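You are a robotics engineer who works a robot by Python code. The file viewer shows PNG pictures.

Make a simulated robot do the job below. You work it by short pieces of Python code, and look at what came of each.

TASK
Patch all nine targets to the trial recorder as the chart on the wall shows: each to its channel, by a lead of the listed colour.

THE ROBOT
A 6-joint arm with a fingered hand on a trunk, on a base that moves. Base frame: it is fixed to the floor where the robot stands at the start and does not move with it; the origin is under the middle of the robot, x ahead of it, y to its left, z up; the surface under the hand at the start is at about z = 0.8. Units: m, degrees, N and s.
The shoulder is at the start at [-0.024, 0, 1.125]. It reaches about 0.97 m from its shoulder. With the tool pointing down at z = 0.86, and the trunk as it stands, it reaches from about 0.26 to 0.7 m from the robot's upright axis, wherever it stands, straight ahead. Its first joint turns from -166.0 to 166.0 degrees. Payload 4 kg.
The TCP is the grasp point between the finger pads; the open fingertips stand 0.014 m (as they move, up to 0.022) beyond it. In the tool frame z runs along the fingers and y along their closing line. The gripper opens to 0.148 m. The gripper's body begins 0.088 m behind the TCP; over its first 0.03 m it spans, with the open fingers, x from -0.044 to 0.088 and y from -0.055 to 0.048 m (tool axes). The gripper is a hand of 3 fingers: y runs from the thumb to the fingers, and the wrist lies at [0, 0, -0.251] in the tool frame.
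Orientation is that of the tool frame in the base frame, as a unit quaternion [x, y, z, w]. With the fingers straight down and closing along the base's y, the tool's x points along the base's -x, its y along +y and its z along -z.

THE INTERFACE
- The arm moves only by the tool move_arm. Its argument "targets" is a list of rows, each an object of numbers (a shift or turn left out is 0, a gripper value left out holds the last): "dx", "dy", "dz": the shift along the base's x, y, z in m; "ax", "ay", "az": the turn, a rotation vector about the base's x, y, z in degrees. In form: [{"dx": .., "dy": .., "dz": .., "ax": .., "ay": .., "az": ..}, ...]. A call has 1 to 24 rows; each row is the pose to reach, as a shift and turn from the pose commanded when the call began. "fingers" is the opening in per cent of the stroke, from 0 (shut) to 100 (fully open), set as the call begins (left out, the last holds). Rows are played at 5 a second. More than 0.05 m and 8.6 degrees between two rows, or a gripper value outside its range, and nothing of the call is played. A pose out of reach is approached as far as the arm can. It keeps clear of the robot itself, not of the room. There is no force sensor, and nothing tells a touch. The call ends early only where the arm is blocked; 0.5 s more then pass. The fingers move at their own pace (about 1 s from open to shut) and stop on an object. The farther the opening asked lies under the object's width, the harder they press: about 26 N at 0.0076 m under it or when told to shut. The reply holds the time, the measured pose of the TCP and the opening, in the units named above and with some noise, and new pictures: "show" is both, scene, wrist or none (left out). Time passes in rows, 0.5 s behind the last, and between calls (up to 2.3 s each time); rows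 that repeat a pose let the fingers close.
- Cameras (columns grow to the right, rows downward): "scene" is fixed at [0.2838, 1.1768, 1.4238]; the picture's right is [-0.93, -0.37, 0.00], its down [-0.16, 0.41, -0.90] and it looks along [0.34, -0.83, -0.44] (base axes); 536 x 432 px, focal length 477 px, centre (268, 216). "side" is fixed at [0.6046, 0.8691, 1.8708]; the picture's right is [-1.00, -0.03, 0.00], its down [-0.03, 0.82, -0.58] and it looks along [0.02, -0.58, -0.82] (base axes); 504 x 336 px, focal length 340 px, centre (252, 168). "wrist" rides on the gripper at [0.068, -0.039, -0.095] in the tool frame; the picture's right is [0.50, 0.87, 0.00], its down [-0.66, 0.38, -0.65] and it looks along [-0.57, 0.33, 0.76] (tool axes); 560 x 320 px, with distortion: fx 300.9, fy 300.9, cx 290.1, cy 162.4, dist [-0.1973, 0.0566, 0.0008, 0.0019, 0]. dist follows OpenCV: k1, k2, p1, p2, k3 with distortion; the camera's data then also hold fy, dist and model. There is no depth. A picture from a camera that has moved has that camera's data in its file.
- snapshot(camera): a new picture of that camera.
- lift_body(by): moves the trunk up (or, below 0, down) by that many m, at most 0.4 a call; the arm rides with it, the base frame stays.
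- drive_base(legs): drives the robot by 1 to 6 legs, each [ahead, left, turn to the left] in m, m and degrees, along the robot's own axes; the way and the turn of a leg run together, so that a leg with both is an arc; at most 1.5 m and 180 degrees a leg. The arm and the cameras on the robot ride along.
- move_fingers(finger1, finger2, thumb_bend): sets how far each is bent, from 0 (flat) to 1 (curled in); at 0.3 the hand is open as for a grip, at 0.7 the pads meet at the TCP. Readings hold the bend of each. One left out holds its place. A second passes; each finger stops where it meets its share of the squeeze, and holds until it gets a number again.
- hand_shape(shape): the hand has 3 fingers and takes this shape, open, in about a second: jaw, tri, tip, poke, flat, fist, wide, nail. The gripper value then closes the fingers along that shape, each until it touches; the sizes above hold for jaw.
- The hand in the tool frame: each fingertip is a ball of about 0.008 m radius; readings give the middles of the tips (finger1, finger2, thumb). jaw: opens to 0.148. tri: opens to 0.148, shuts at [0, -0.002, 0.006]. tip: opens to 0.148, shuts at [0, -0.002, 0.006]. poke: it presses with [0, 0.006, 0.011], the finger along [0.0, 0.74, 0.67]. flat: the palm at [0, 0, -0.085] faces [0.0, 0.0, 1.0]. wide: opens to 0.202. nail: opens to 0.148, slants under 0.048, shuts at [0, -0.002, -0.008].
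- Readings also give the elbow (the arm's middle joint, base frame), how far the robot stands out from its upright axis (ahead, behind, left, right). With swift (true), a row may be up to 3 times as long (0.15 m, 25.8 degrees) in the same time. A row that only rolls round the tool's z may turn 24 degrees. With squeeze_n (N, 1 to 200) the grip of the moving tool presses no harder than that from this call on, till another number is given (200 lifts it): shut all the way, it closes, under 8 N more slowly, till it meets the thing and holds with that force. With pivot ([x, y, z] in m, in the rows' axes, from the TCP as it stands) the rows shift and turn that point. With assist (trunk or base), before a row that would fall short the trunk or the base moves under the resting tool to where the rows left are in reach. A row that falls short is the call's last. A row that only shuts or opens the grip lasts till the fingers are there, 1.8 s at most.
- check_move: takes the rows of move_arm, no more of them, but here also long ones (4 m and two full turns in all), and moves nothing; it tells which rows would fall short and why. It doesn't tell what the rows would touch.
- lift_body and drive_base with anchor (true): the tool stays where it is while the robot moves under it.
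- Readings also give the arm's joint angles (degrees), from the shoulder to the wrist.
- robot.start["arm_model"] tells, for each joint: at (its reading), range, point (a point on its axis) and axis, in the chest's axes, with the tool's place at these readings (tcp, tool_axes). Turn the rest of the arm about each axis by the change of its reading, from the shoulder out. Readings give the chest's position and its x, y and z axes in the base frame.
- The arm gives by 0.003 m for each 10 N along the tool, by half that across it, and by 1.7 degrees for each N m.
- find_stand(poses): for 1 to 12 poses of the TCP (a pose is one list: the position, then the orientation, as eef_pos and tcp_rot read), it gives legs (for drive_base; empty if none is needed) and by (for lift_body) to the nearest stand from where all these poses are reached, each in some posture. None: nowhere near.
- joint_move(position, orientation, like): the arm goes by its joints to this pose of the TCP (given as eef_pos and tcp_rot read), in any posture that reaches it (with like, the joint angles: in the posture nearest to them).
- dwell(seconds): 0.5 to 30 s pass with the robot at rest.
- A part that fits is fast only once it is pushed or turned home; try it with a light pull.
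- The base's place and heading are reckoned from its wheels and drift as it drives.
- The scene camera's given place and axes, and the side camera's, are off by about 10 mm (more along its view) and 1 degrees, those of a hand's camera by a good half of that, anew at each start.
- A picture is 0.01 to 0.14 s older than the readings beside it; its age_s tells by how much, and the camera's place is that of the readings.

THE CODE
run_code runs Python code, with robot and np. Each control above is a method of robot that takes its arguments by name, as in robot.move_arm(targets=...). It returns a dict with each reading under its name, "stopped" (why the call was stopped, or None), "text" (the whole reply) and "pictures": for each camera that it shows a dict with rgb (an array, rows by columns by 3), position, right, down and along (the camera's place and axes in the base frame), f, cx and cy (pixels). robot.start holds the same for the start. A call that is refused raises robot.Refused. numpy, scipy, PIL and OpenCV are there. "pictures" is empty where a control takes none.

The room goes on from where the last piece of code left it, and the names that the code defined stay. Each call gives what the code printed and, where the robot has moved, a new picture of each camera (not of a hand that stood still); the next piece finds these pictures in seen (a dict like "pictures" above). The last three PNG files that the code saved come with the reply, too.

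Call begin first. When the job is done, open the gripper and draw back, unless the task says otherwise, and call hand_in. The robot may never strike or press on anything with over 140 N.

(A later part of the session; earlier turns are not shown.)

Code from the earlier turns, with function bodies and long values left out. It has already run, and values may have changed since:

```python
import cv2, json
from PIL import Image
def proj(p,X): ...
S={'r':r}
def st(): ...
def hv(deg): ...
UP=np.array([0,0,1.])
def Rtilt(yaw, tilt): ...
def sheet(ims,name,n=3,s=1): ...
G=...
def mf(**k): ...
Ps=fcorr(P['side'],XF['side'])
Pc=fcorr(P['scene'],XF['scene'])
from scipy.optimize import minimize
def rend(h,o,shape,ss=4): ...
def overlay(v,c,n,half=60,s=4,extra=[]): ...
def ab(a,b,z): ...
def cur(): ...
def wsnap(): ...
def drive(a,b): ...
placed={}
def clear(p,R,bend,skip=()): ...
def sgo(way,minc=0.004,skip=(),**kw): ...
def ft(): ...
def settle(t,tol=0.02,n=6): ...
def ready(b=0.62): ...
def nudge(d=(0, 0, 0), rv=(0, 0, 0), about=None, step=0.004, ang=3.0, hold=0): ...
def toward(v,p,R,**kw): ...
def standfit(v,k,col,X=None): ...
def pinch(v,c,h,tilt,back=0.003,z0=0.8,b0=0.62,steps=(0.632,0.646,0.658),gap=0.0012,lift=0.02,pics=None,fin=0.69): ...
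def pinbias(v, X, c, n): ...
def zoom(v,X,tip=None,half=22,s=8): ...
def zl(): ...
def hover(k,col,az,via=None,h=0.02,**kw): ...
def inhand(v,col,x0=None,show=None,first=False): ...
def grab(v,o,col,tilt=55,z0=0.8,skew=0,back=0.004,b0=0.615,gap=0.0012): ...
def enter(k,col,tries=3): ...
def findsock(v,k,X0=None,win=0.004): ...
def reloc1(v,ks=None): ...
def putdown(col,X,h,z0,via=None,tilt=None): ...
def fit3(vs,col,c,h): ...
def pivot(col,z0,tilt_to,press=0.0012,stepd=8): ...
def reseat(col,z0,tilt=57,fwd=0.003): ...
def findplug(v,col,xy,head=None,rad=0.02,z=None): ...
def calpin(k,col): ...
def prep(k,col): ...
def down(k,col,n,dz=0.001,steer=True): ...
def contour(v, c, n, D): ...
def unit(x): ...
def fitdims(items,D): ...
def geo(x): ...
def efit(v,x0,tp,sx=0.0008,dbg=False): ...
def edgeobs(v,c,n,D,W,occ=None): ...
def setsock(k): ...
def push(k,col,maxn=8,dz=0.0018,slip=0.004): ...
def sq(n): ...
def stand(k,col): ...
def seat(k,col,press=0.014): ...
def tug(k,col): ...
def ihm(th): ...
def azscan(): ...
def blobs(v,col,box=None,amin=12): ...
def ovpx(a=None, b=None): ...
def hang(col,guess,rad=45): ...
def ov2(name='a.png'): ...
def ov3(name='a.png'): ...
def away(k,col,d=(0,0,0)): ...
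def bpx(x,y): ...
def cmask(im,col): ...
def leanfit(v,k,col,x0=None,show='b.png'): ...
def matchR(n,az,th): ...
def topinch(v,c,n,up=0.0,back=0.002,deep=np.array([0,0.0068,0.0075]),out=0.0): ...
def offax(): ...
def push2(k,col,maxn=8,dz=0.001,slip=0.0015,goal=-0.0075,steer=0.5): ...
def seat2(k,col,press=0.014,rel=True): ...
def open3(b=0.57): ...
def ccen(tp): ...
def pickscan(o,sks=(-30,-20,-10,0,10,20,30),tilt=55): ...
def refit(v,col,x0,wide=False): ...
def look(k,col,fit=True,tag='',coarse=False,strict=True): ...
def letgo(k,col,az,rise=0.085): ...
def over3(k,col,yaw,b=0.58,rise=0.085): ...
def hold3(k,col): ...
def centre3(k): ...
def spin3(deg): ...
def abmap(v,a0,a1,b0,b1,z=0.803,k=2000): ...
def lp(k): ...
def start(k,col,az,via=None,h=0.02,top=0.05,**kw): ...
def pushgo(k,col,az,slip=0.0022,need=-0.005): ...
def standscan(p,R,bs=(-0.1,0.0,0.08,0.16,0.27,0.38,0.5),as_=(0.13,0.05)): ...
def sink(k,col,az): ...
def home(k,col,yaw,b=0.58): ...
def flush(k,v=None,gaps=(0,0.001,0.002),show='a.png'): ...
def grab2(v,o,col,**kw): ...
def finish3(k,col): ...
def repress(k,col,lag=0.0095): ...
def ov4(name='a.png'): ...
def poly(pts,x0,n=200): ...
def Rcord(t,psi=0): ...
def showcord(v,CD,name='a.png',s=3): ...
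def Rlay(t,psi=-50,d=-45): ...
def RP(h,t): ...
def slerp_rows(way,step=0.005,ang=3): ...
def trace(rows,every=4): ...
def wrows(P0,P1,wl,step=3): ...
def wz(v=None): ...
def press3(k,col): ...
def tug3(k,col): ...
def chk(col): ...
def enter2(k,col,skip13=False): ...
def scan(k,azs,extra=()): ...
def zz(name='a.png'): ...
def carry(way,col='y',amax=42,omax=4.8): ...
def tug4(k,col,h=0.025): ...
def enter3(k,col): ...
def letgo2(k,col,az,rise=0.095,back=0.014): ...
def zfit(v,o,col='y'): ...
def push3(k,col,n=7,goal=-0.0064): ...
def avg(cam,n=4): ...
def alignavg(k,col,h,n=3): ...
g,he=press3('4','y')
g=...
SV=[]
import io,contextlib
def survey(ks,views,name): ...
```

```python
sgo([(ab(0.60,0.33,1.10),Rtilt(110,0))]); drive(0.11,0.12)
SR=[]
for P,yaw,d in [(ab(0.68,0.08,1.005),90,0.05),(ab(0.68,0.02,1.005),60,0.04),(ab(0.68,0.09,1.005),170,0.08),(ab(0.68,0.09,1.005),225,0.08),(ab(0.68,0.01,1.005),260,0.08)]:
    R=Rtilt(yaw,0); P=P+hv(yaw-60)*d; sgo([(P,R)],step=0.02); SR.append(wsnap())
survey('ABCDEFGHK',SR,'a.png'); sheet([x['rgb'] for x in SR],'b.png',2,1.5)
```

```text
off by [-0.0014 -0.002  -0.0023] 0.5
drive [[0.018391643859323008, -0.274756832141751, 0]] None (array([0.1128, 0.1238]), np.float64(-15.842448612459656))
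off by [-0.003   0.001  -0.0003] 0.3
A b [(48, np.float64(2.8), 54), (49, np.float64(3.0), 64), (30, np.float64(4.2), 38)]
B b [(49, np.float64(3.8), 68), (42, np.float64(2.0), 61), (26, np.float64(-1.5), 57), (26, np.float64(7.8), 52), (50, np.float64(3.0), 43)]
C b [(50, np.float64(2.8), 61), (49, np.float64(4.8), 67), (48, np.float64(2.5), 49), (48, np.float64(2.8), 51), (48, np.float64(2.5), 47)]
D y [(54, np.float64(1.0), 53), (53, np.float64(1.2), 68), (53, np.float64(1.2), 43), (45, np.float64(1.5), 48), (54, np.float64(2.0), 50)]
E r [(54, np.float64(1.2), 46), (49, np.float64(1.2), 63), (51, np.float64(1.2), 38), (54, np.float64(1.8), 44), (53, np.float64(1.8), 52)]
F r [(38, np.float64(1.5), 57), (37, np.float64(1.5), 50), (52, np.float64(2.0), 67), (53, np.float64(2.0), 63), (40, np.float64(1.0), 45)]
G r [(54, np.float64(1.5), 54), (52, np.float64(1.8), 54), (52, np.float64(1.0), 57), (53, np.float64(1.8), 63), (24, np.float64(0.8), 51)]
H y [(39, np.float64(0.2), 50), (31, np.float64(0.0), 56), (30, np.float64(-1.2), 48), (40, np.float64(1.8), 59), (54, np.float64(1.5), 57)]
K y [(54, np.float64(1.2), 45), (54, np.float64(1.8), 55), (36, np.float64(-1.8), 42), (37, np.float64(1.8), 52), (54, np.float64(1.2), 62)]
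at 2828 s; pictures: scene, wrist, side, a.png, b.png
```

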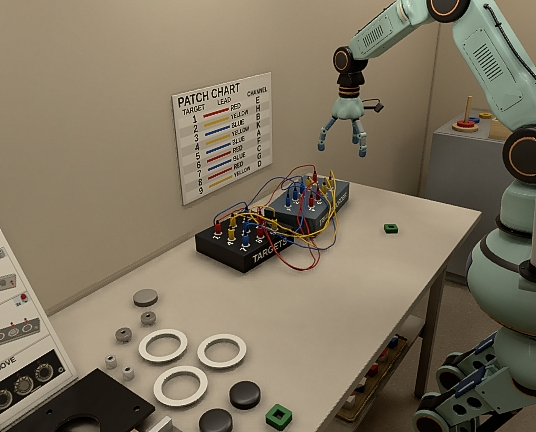

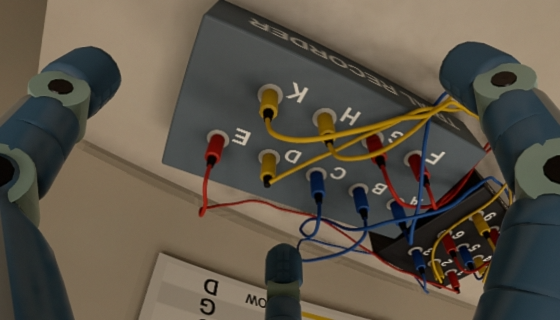

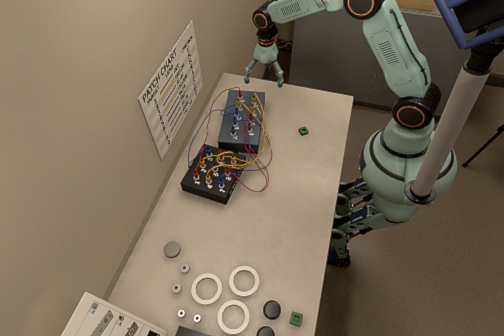

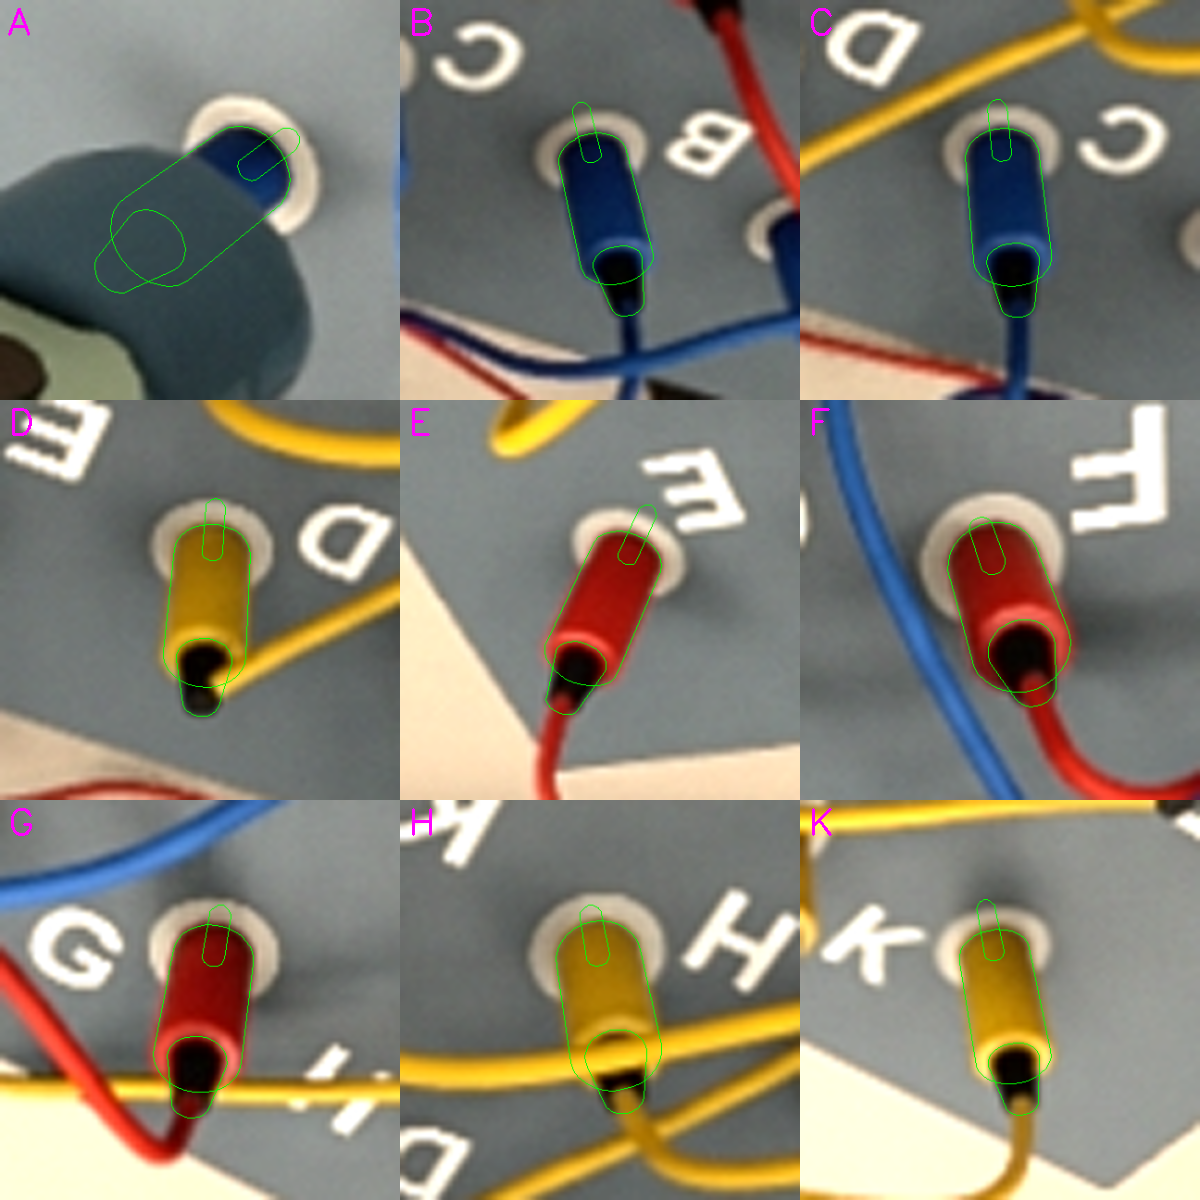

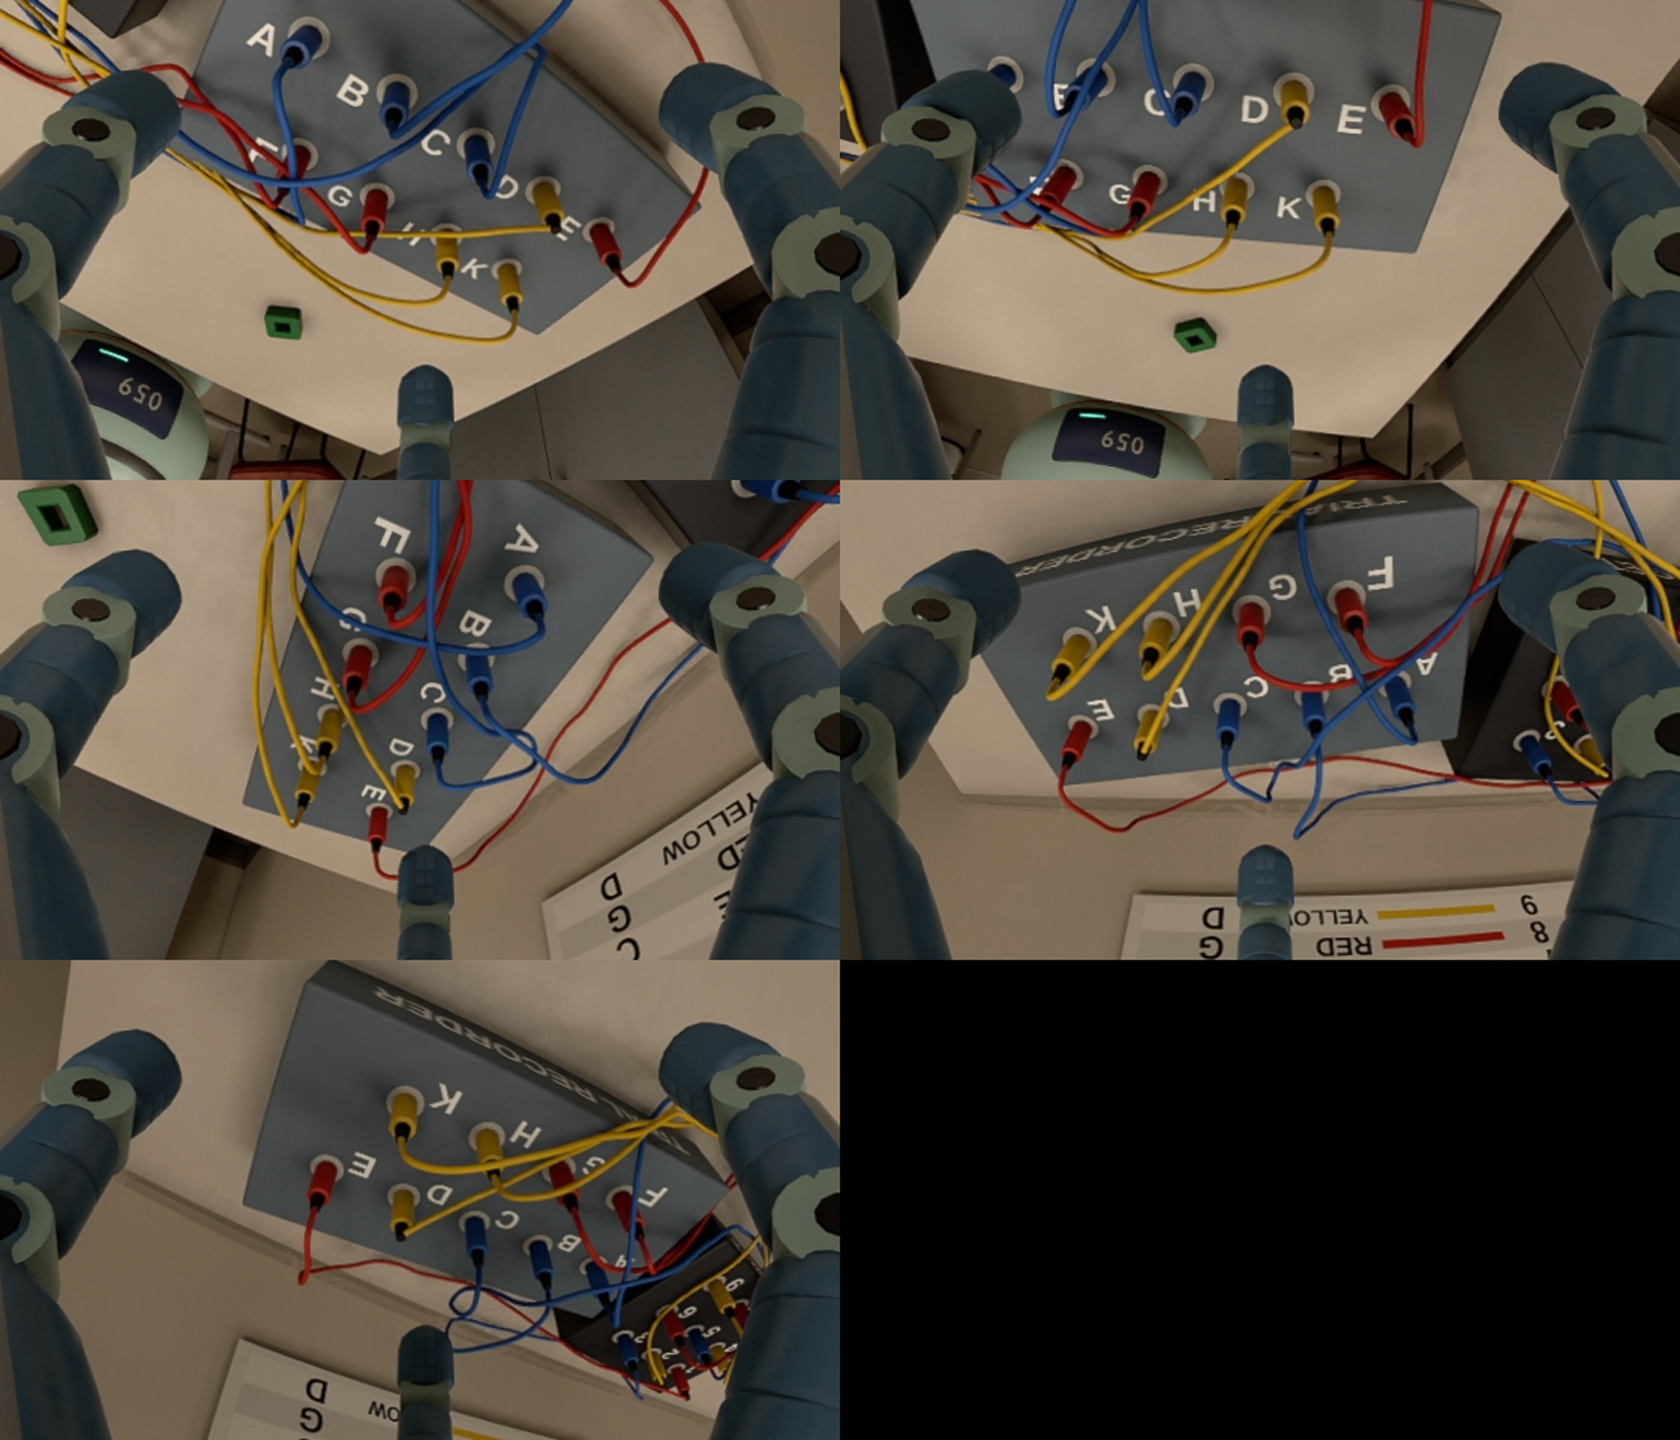

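```python
sgo([(ab(0.52,0.06,1.02),Rtilt(200,0))],step=0.02)
s0=robot.start['pictures']; s1={c:avg(c,4) for c in ('side','scene')}
cr=lambda im,b:cv2.resize(im[b[0]:b[1],b[2]:b[3]],(600,480),interpolation=cv2.INTER_LANCZOS4)
sheet([cr(s0['side']['rgb'],(110,150,275,325)),cr(s1['side'],(110,150,275,325)),cr(s0['scene']['rgb'],(206,246,362,412)),cr(s1['scene'],(206,246,362,412))],'a.png',2,1)
sheet([cv2.resize(x,(804,648)) for x in (s0['scene']['rgb'],s1['scene'])]+[cv2.resize(x,(804,648)) for x in (s0['side']['rgb'],s1['side'])],'b.png',2,1)
print(s0.keys()); Image.fromarray(s0['wrist']['rgb']).resize((1120,640)).save('c.png')
```

```text
dict_keys(['scene', 'wrist', 'side'])
at 2831 s; pictures: scene, wrist, side, a.png, b.png, c.png
```

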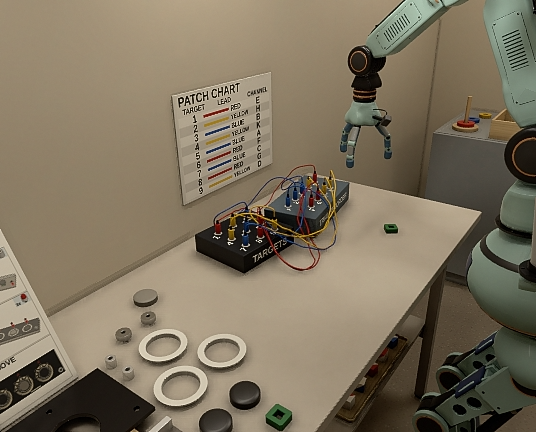

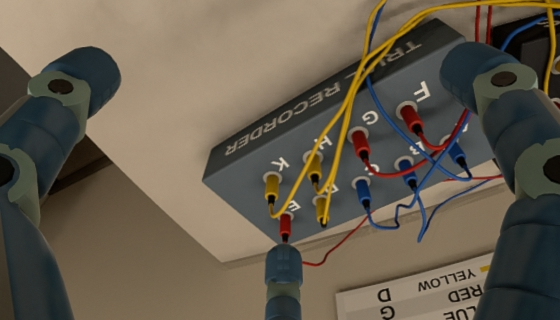

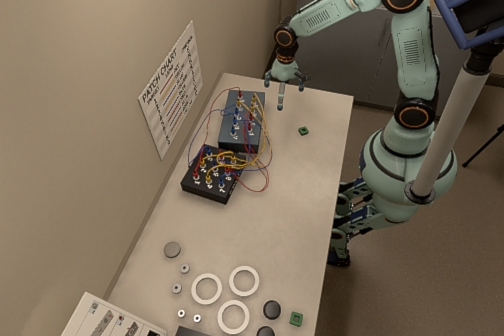

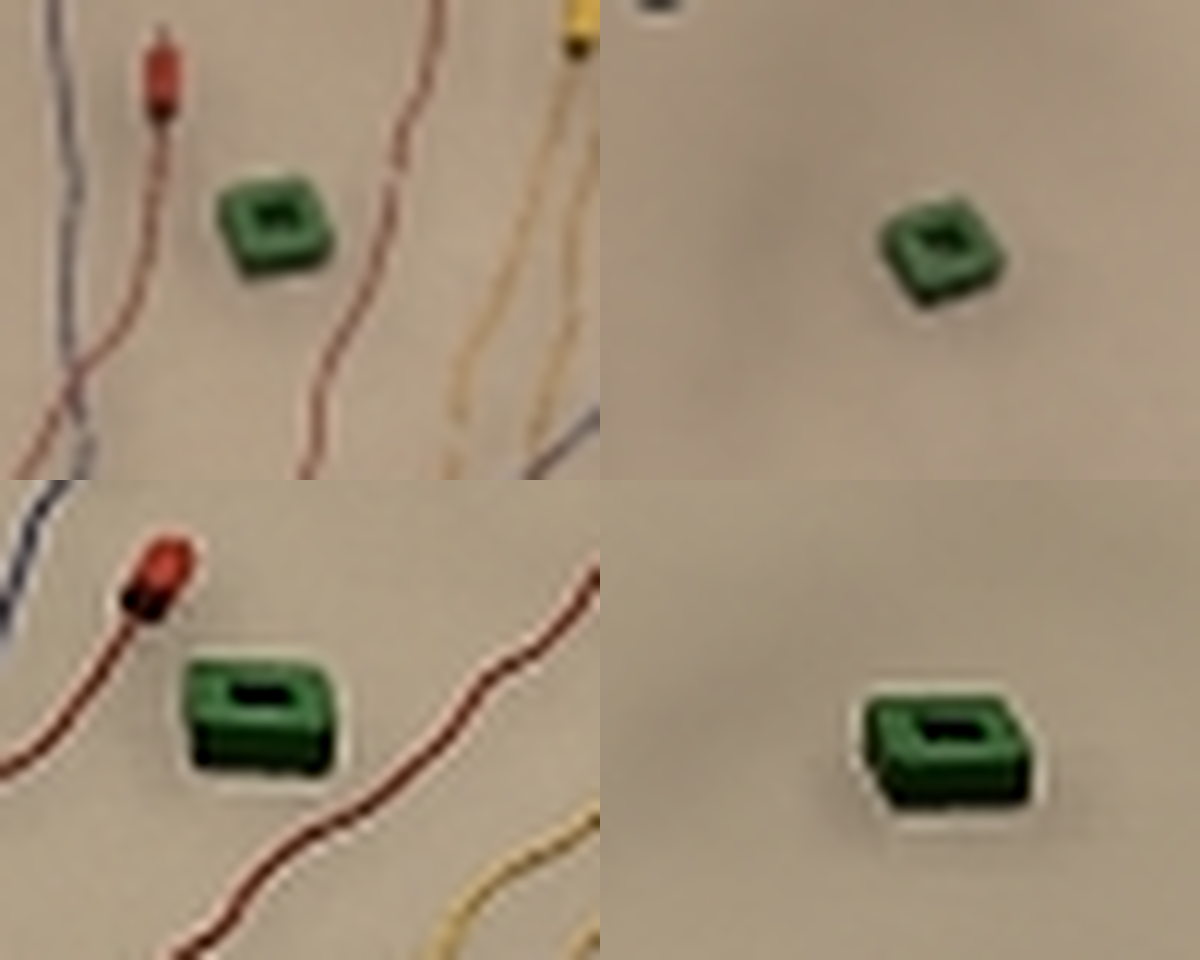

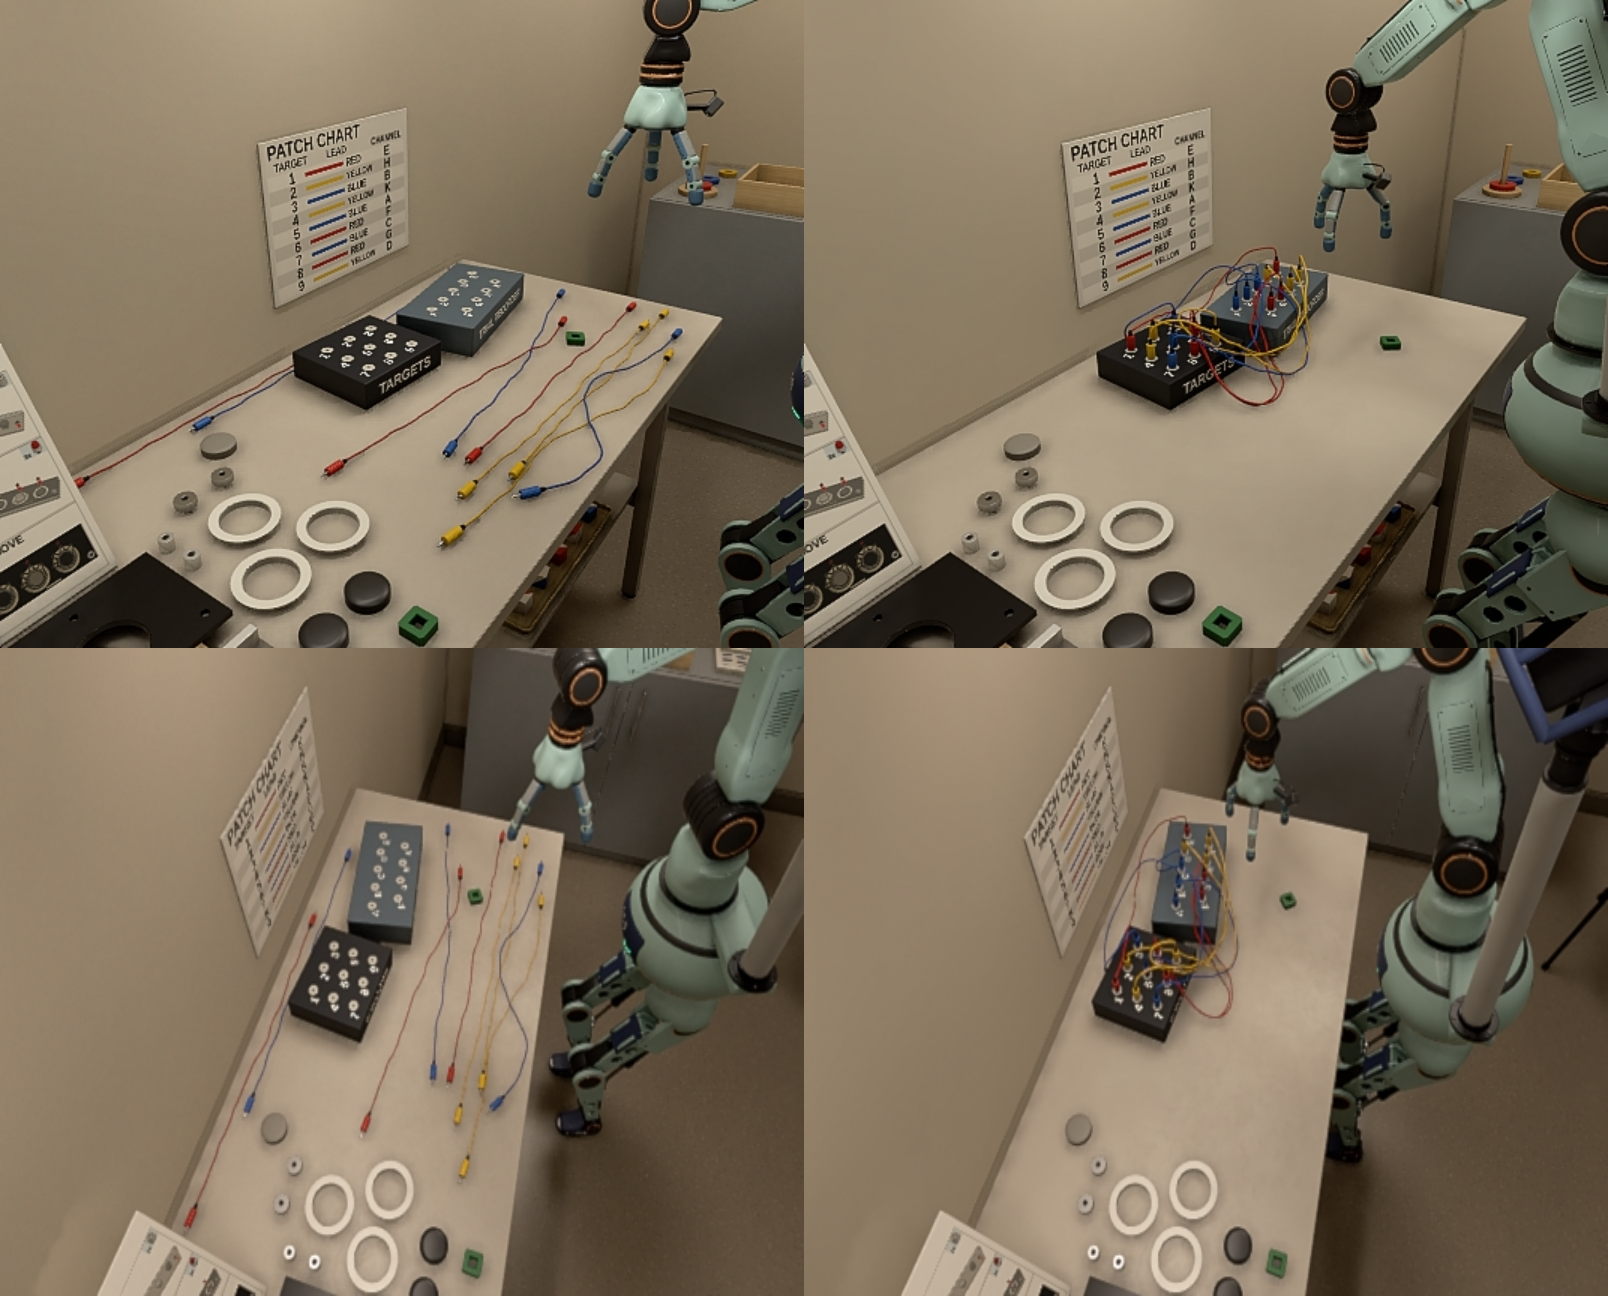

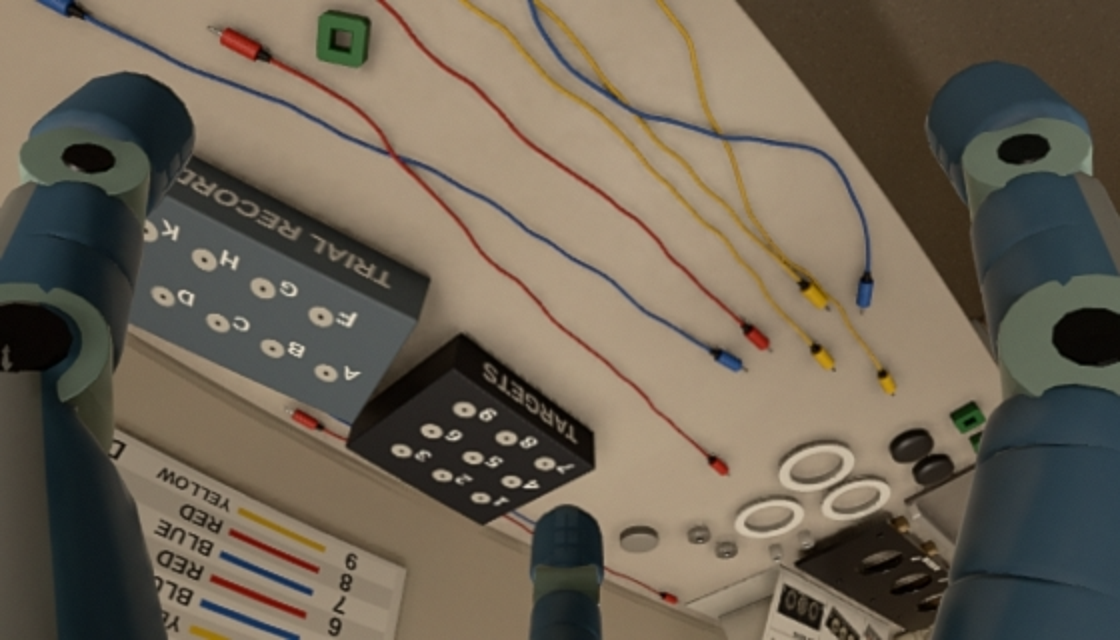

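```python
def gmask(im):
    f=im.astype(np.float32); return np.clip(((f[...,1]-f[...,0])/(f.sum(2)+30)+0.03)/0.12,0,1)
def nutpts(x,w,h): return np.array([np.r_[x[0],x[1],0.8+z]+hv(x[2]+45+90*i)*w/np.sqrt(2) for i in range(4) for z in (0,h)])
def nutfit(views,x0,w=0.033,h=0.014,free=False):
    D=[]
    for v in views:
        u=proj(v,[x0[0],x0[1],0.807])[0]; H=int(0.045*v['f']/np.linalg.norm(v['position']-[x0[0],x0[1],0.807])); o=np.maximum(u.astype(int)-H,0)
        D.append((v,o,gmask(v['rgb'][o[1]:int(u[1])+H,o[0]:int(u[0])+H])))
    def cost(y):
        x=[y[0]/1000,y[1]/1000,y[2]*3]; ww,hh=(y[3]/1000,y[4]/1000) if free else (w,h)
        return sum(float(((rend(cv2.convexHull(proj(v,nutpts(x,ww,hh)).astype(np.float32))[:,0],o,m.shape)-m)**2).sum()) for v,o,m in D)
    best=None
    for a in range(0,90,15):
        y=np.r_[x0[0]*1000,x0[1]*1000,a/3]; y=np.r_[y,w*1000,h*1000] if free else y
        for kk in (3,1): r=minimize(cost,y,method='Nelder-Mead',options=dict(initial_simplex=np.vstack([y,y+np.eye(len(y))*kk]),xatol=0.03,fatol=0.02)); y=r.x
        if best is None or r.fun<best[0]: best=(r.fun,y)
    y=best[1]; return np.r_[y[0]/1000,y[1]/1000,(y[2]*3)%90,y[3:]]
def fv(c,im): v=dict(Ps if c=='side' else Pc); v['rgb']=im; return v
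for c in ('side','scene'):
    n0=nutfit([fv(c,s0[c]['rgb'])],ab(0.451,0.028,0)); n1=nutfit([fv(c,s1[c])],ab(0.428,0.03,0)); print(c,n0,n1,n1-n0)
N0=nutfit([fv(c,s0[c]['rgb']) for c in s1],ab(0.451,0.028,0)); N1=nutfit([fv(c,s1[c]) for c in s1],ab(0.428,0.03,0)); print(N0,N1,N1-N0)
ready(0.54); R=Rtilt(200,0); sgo([(np.r_[N1[:2],0.90]+hv(140)*-0.005,R)],step=0.02); v=wsnap(); NW=nutfit([v],N1,free=True); print(NW)
im=cv2.resize(v['rgb'],None,fx=2,fy=2); cv2.polylines(im,[np.round(cv2.convexHull(proj(v,nutpts(NW,NW[3]/1000,NW[4]/1000)).astype(np.float32))[:,0]*2).astype(np.int32)],True,(255,0,255),1); Image.fromarray(im).save('a.png')
```

```text
side [ 0.4457 -0.0911  1.2289] [ 0.4235 -0.0787 80.4683] [-0.0222  0.0124 79.2395]
scene [ 0.4464 -0.0887 10.08  ] [ 0.4233 -0.0764 17.9032] [-0.0231  0.0123  7.8232]
[ 0.4461 -0.0894 11.6902] [ 0.4232 -0.0769 15.3666] [-0.0229  0.0124  3.6764]
[ 0.4187 -0.0735 21.6463 32.7968 13.0025]
at 2839 s; pictures: scene, wrist, side, a.png
```

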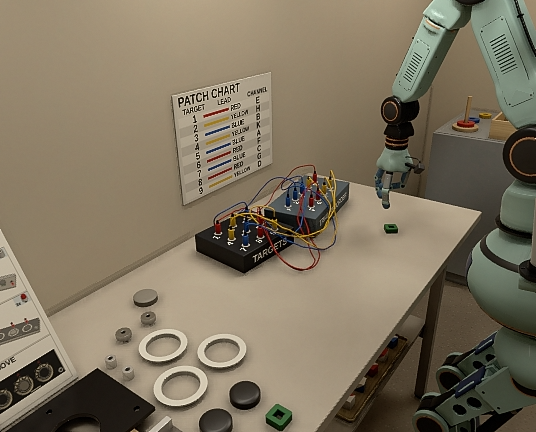

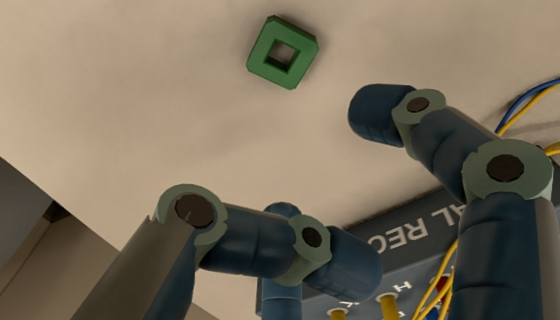

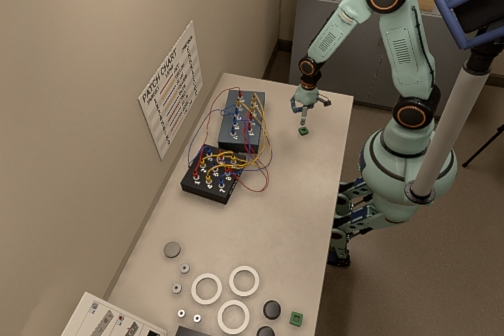

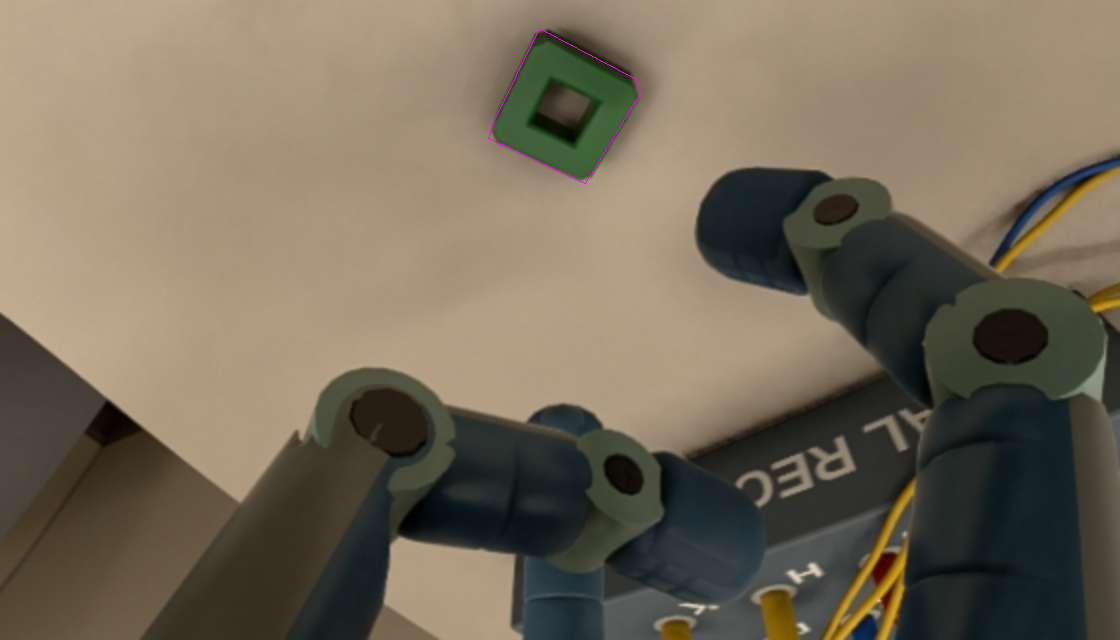

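```python
w0=dict(s0['wrist']); 
try:
    for k_ in ('position','right','down','along'): w0[k_]=np.array(w0[k_],float)
    NS=nutfit([w0],N0,w=0.0328,h=0.013); print('start (wrist)',NS)
except Exception as e: print('err',e)
R=Rtilt(NW[2]+180,0); PN=np.array([0,0.0143,0.006]); p=np.r_[NW[:2],0.8105]-R@PN
print(S['r']['fingertips']); sgo([(p+UP*0.03,R)],step=0.012)
v=wsnap(); NW2=nutfit([v],NW,w=0.0328,h=0.013); print(NW2)
if np.linalg.norm(NW2[:2]-NW[:2])<0.004: p=np.r_[(NW2[:2]+NW[:2])/2,0.8105]-R@PN
toward(v,p+UP*0.004,R); v=wsnap(); toward(v,p,R); st()
```

```text
start (wrist) [ 0.4509 -0.0963 14.6739]
[[0.0319, 0.0184, 0.0064], [-0.0319, 0.0183, 0.0062], [-0.0005, 0.0291, -0.038]]
[ 0.4181 -0.0729 22.4429]
pos [0.405, -0.0898, 0.8164] q [15.3, 28.9, 0.0, 135.6, 13.7, 8.3, -66.1] w 0.0403 [0.54, 0.54, 1.0] [[0.0319, 0.0184, 0.0064], [-0.0319, 0.0183, 0.0062], [-0.0005, 0.0291, -0.038]] base [0.141, 0.0821, -16.1] t 2842.4
at 2842 s; pictures: scene, wrist, side
```

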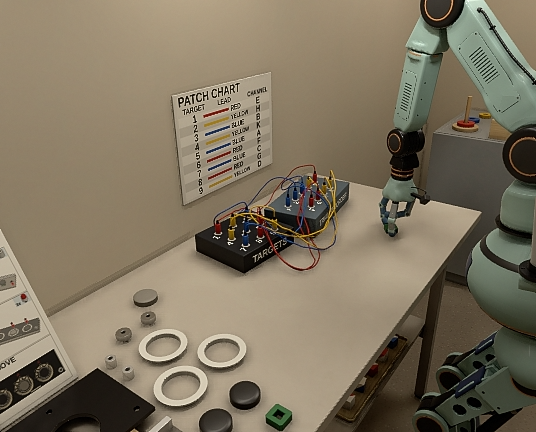

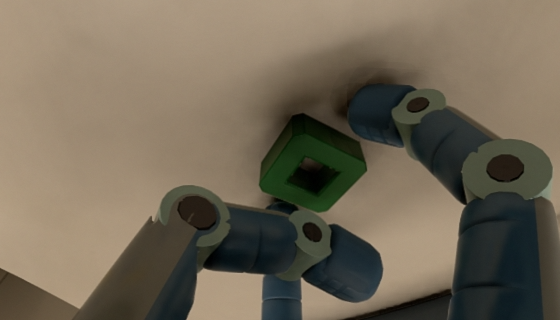

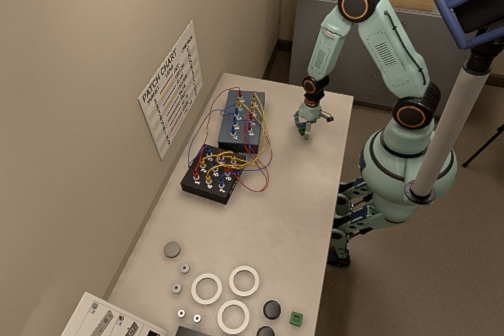

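```python
sq(4)
for b in (0.565,0.585,0.61): mf(finger1=b,finger2=b)
ft(); i0=wsnap()['rgb']
nudge(UP*0.002,step=0.002); p,R=cur(); c=p+R@PN
nudge(np.array([0.0229,-0.0124,0]),np.array([0,0,-8.0]),c,step=0.004); nudge(-UP*0.002,step=0.002); i1=wsnap()['rgb']
mf(finger1=0.575,finger2=0.575); mf(finger1=0.54,finger2=0.54); nudge(UP*0.03,step=0.008); nudge(UP*0.15,step=0.025); sq(13)
s1={c:avg(c,4) for c in ('side','scene')}
N2=nutfit([fv(c,s1[c]) for c in s1],N0); print(N0,N2,N2-N0)
sheet([cr(s0['side']['rgb'],(110,150,275,325)),cr(s1['side'],(110,150,275,325)),cr(s0['scene']['rgb'],(206,246,362,412)),cr(s1['scene'],(206,246,362,412))],'a.png',2,0.8); sheet([i0,i1],'b.png',2,1)
```

```text
[0.6, 0.59, 1.0] [[0.0237, 0.0136, 0.0064], [-0.0241, 0.0133, 0.0069], [0.0002, 0.0277, -0.0392]]
[ 0.4461 -0.0894 11.6902] [ 0.4456 -0.0909  6.1605] [-0.0005 -0.0016 -5.5297]
at 2855 s; pictures: scene, wrist, side, a.png, b.png
```

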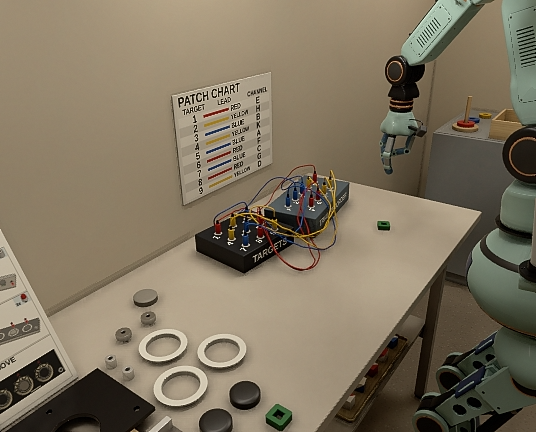

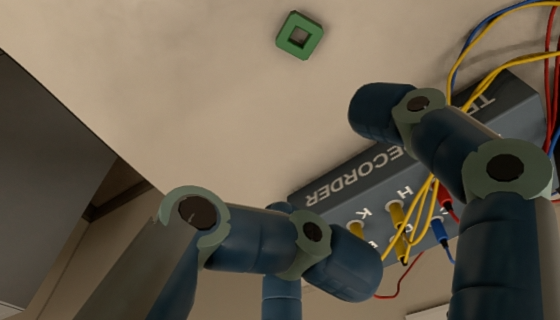

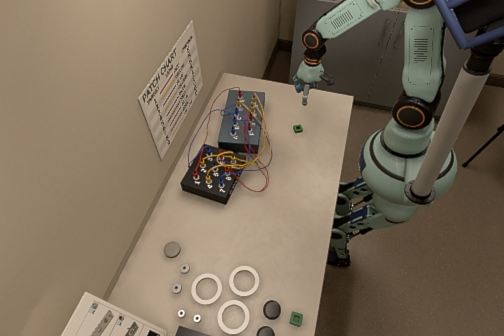

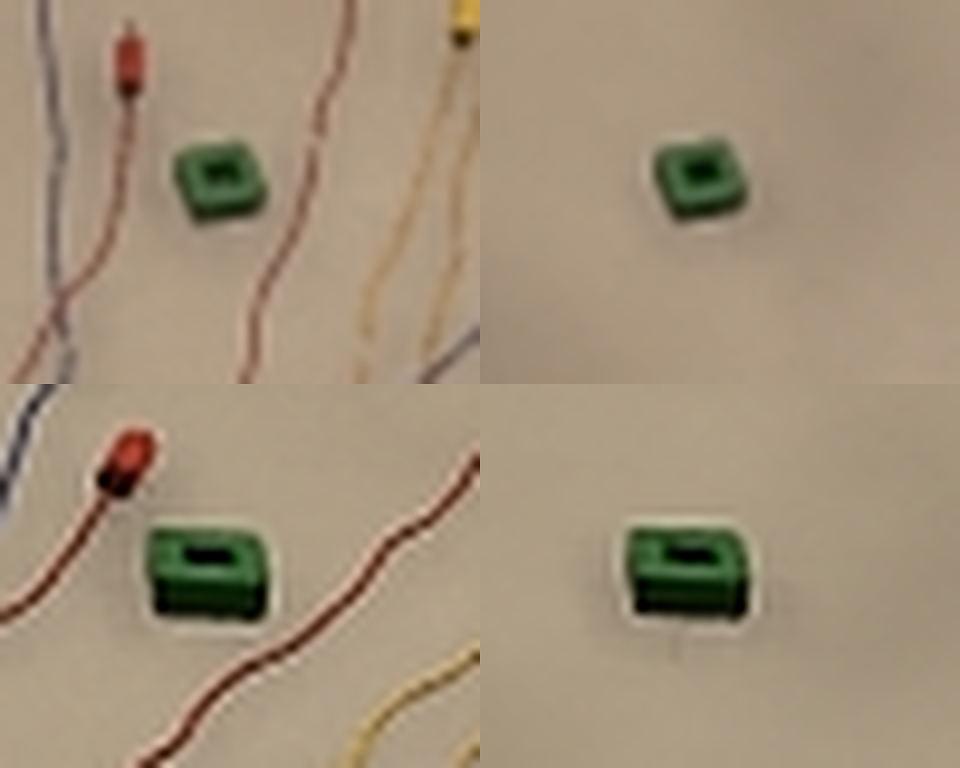

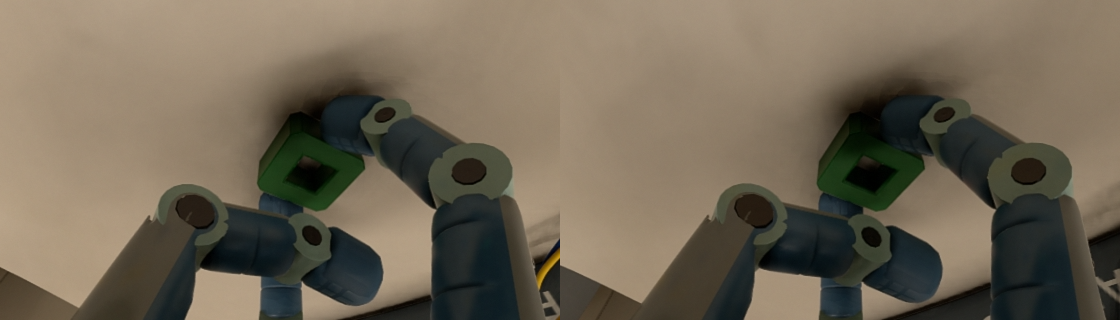

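```python
sgo([(ab(0.47,0.06,1.13),Rtilt(200,0))],step=0.02)
r=robot.hand_shape(shape='jaw'); S['r']=r
r=robot.move_arm(targets=[{'dz':0.0}]*3,fingers=100); S['r']=r
r=robot.drive_base(legs=[[-0.12,0,0]]); S['r']=r; print(r['stopped'])
r=robot.dwell(seconds=5); S['r']=r; st()
a=avg('scene')[155:290,185:375]; b=avg('side')[80:210,175:285]
Image.fromarray(np.hstack([cv2.resize(a,(1140,810),interpolation=cv2.INTER_LANCZOS4),cv2.resize(b,(686,810),interpolation=cv2.INTER_LANCZOS4)])).save('a.png')
```

```text
None
pos [0.3552, -0.0366, 1.1297] q [8.8, -3.9, 0.0, 112.1, 1.3, 64.4, -44.6] w 0.147 [0.3, 0.3, 0.3] [[0.0707, 0.0416, 0.0061], [-0.0707, 0.041, 0.0065], [0.0, -0.082, 0.0063]] base [0.0178, 0.111, -15.7] t 2865.1
at 2865 s; pictures: scene, wrist, side, a.png
```

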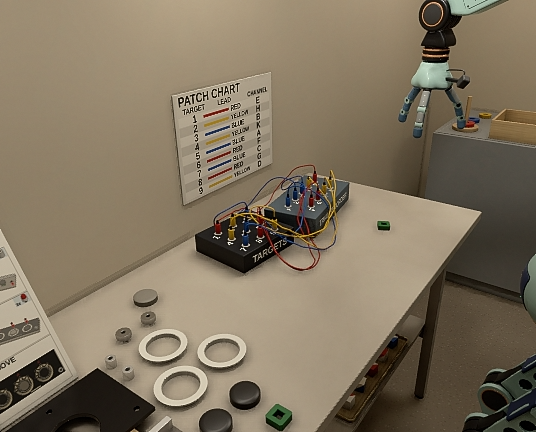

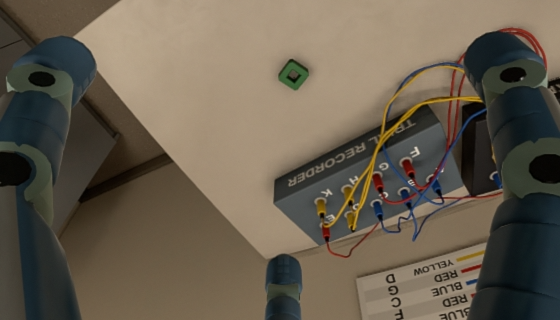

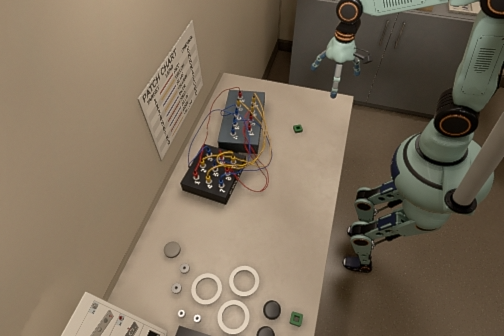

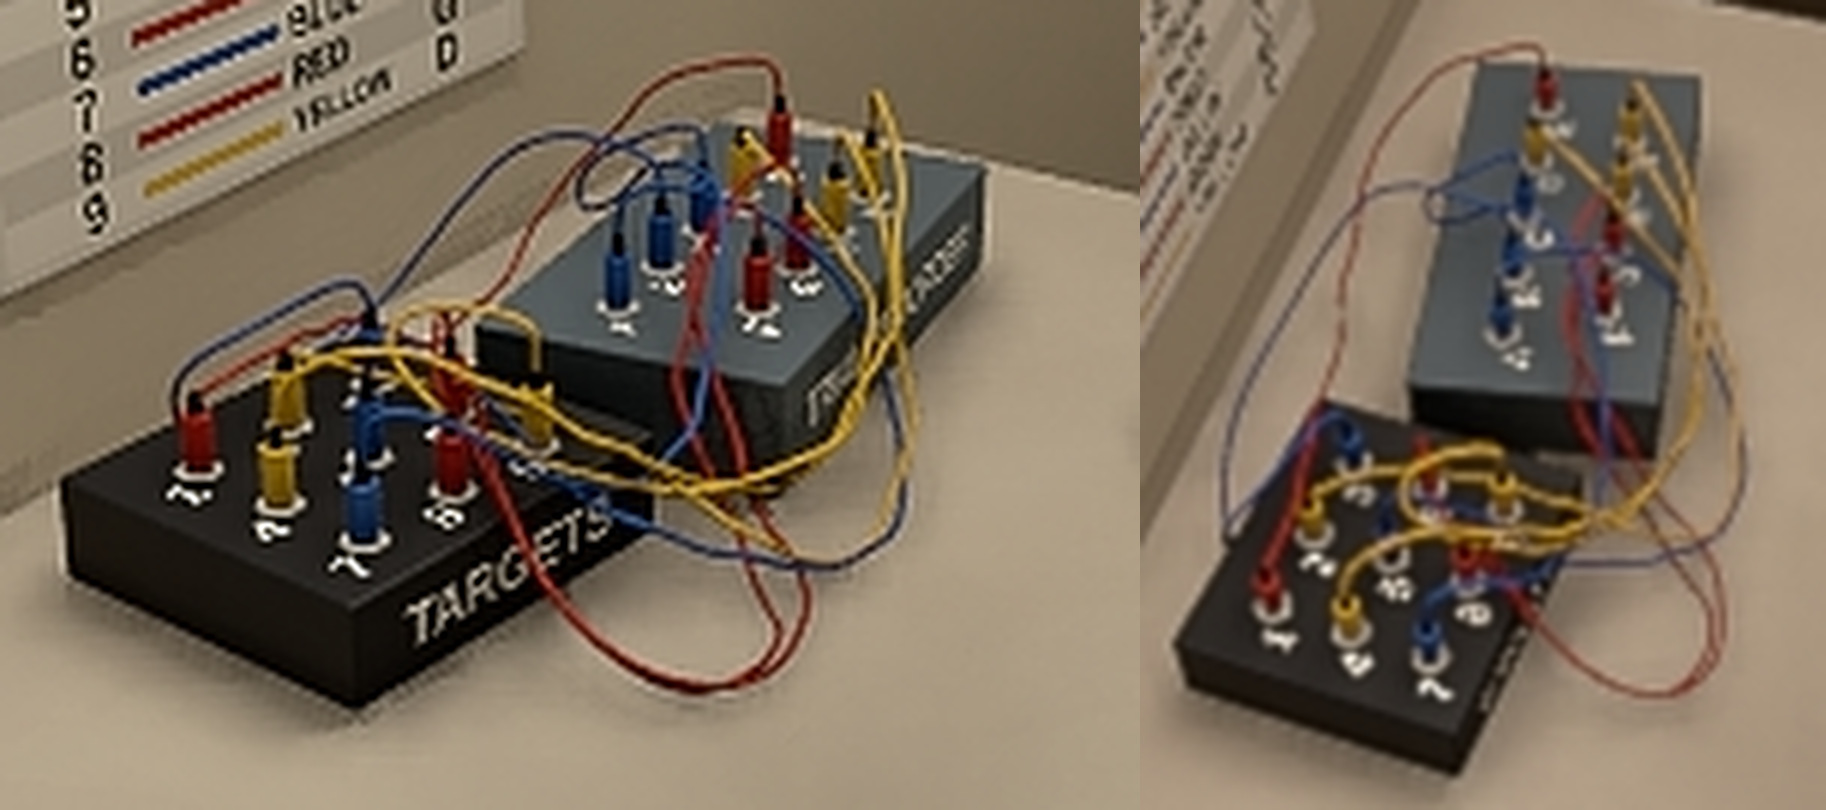

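Request:
hand_in()

```text
Handed in.
```

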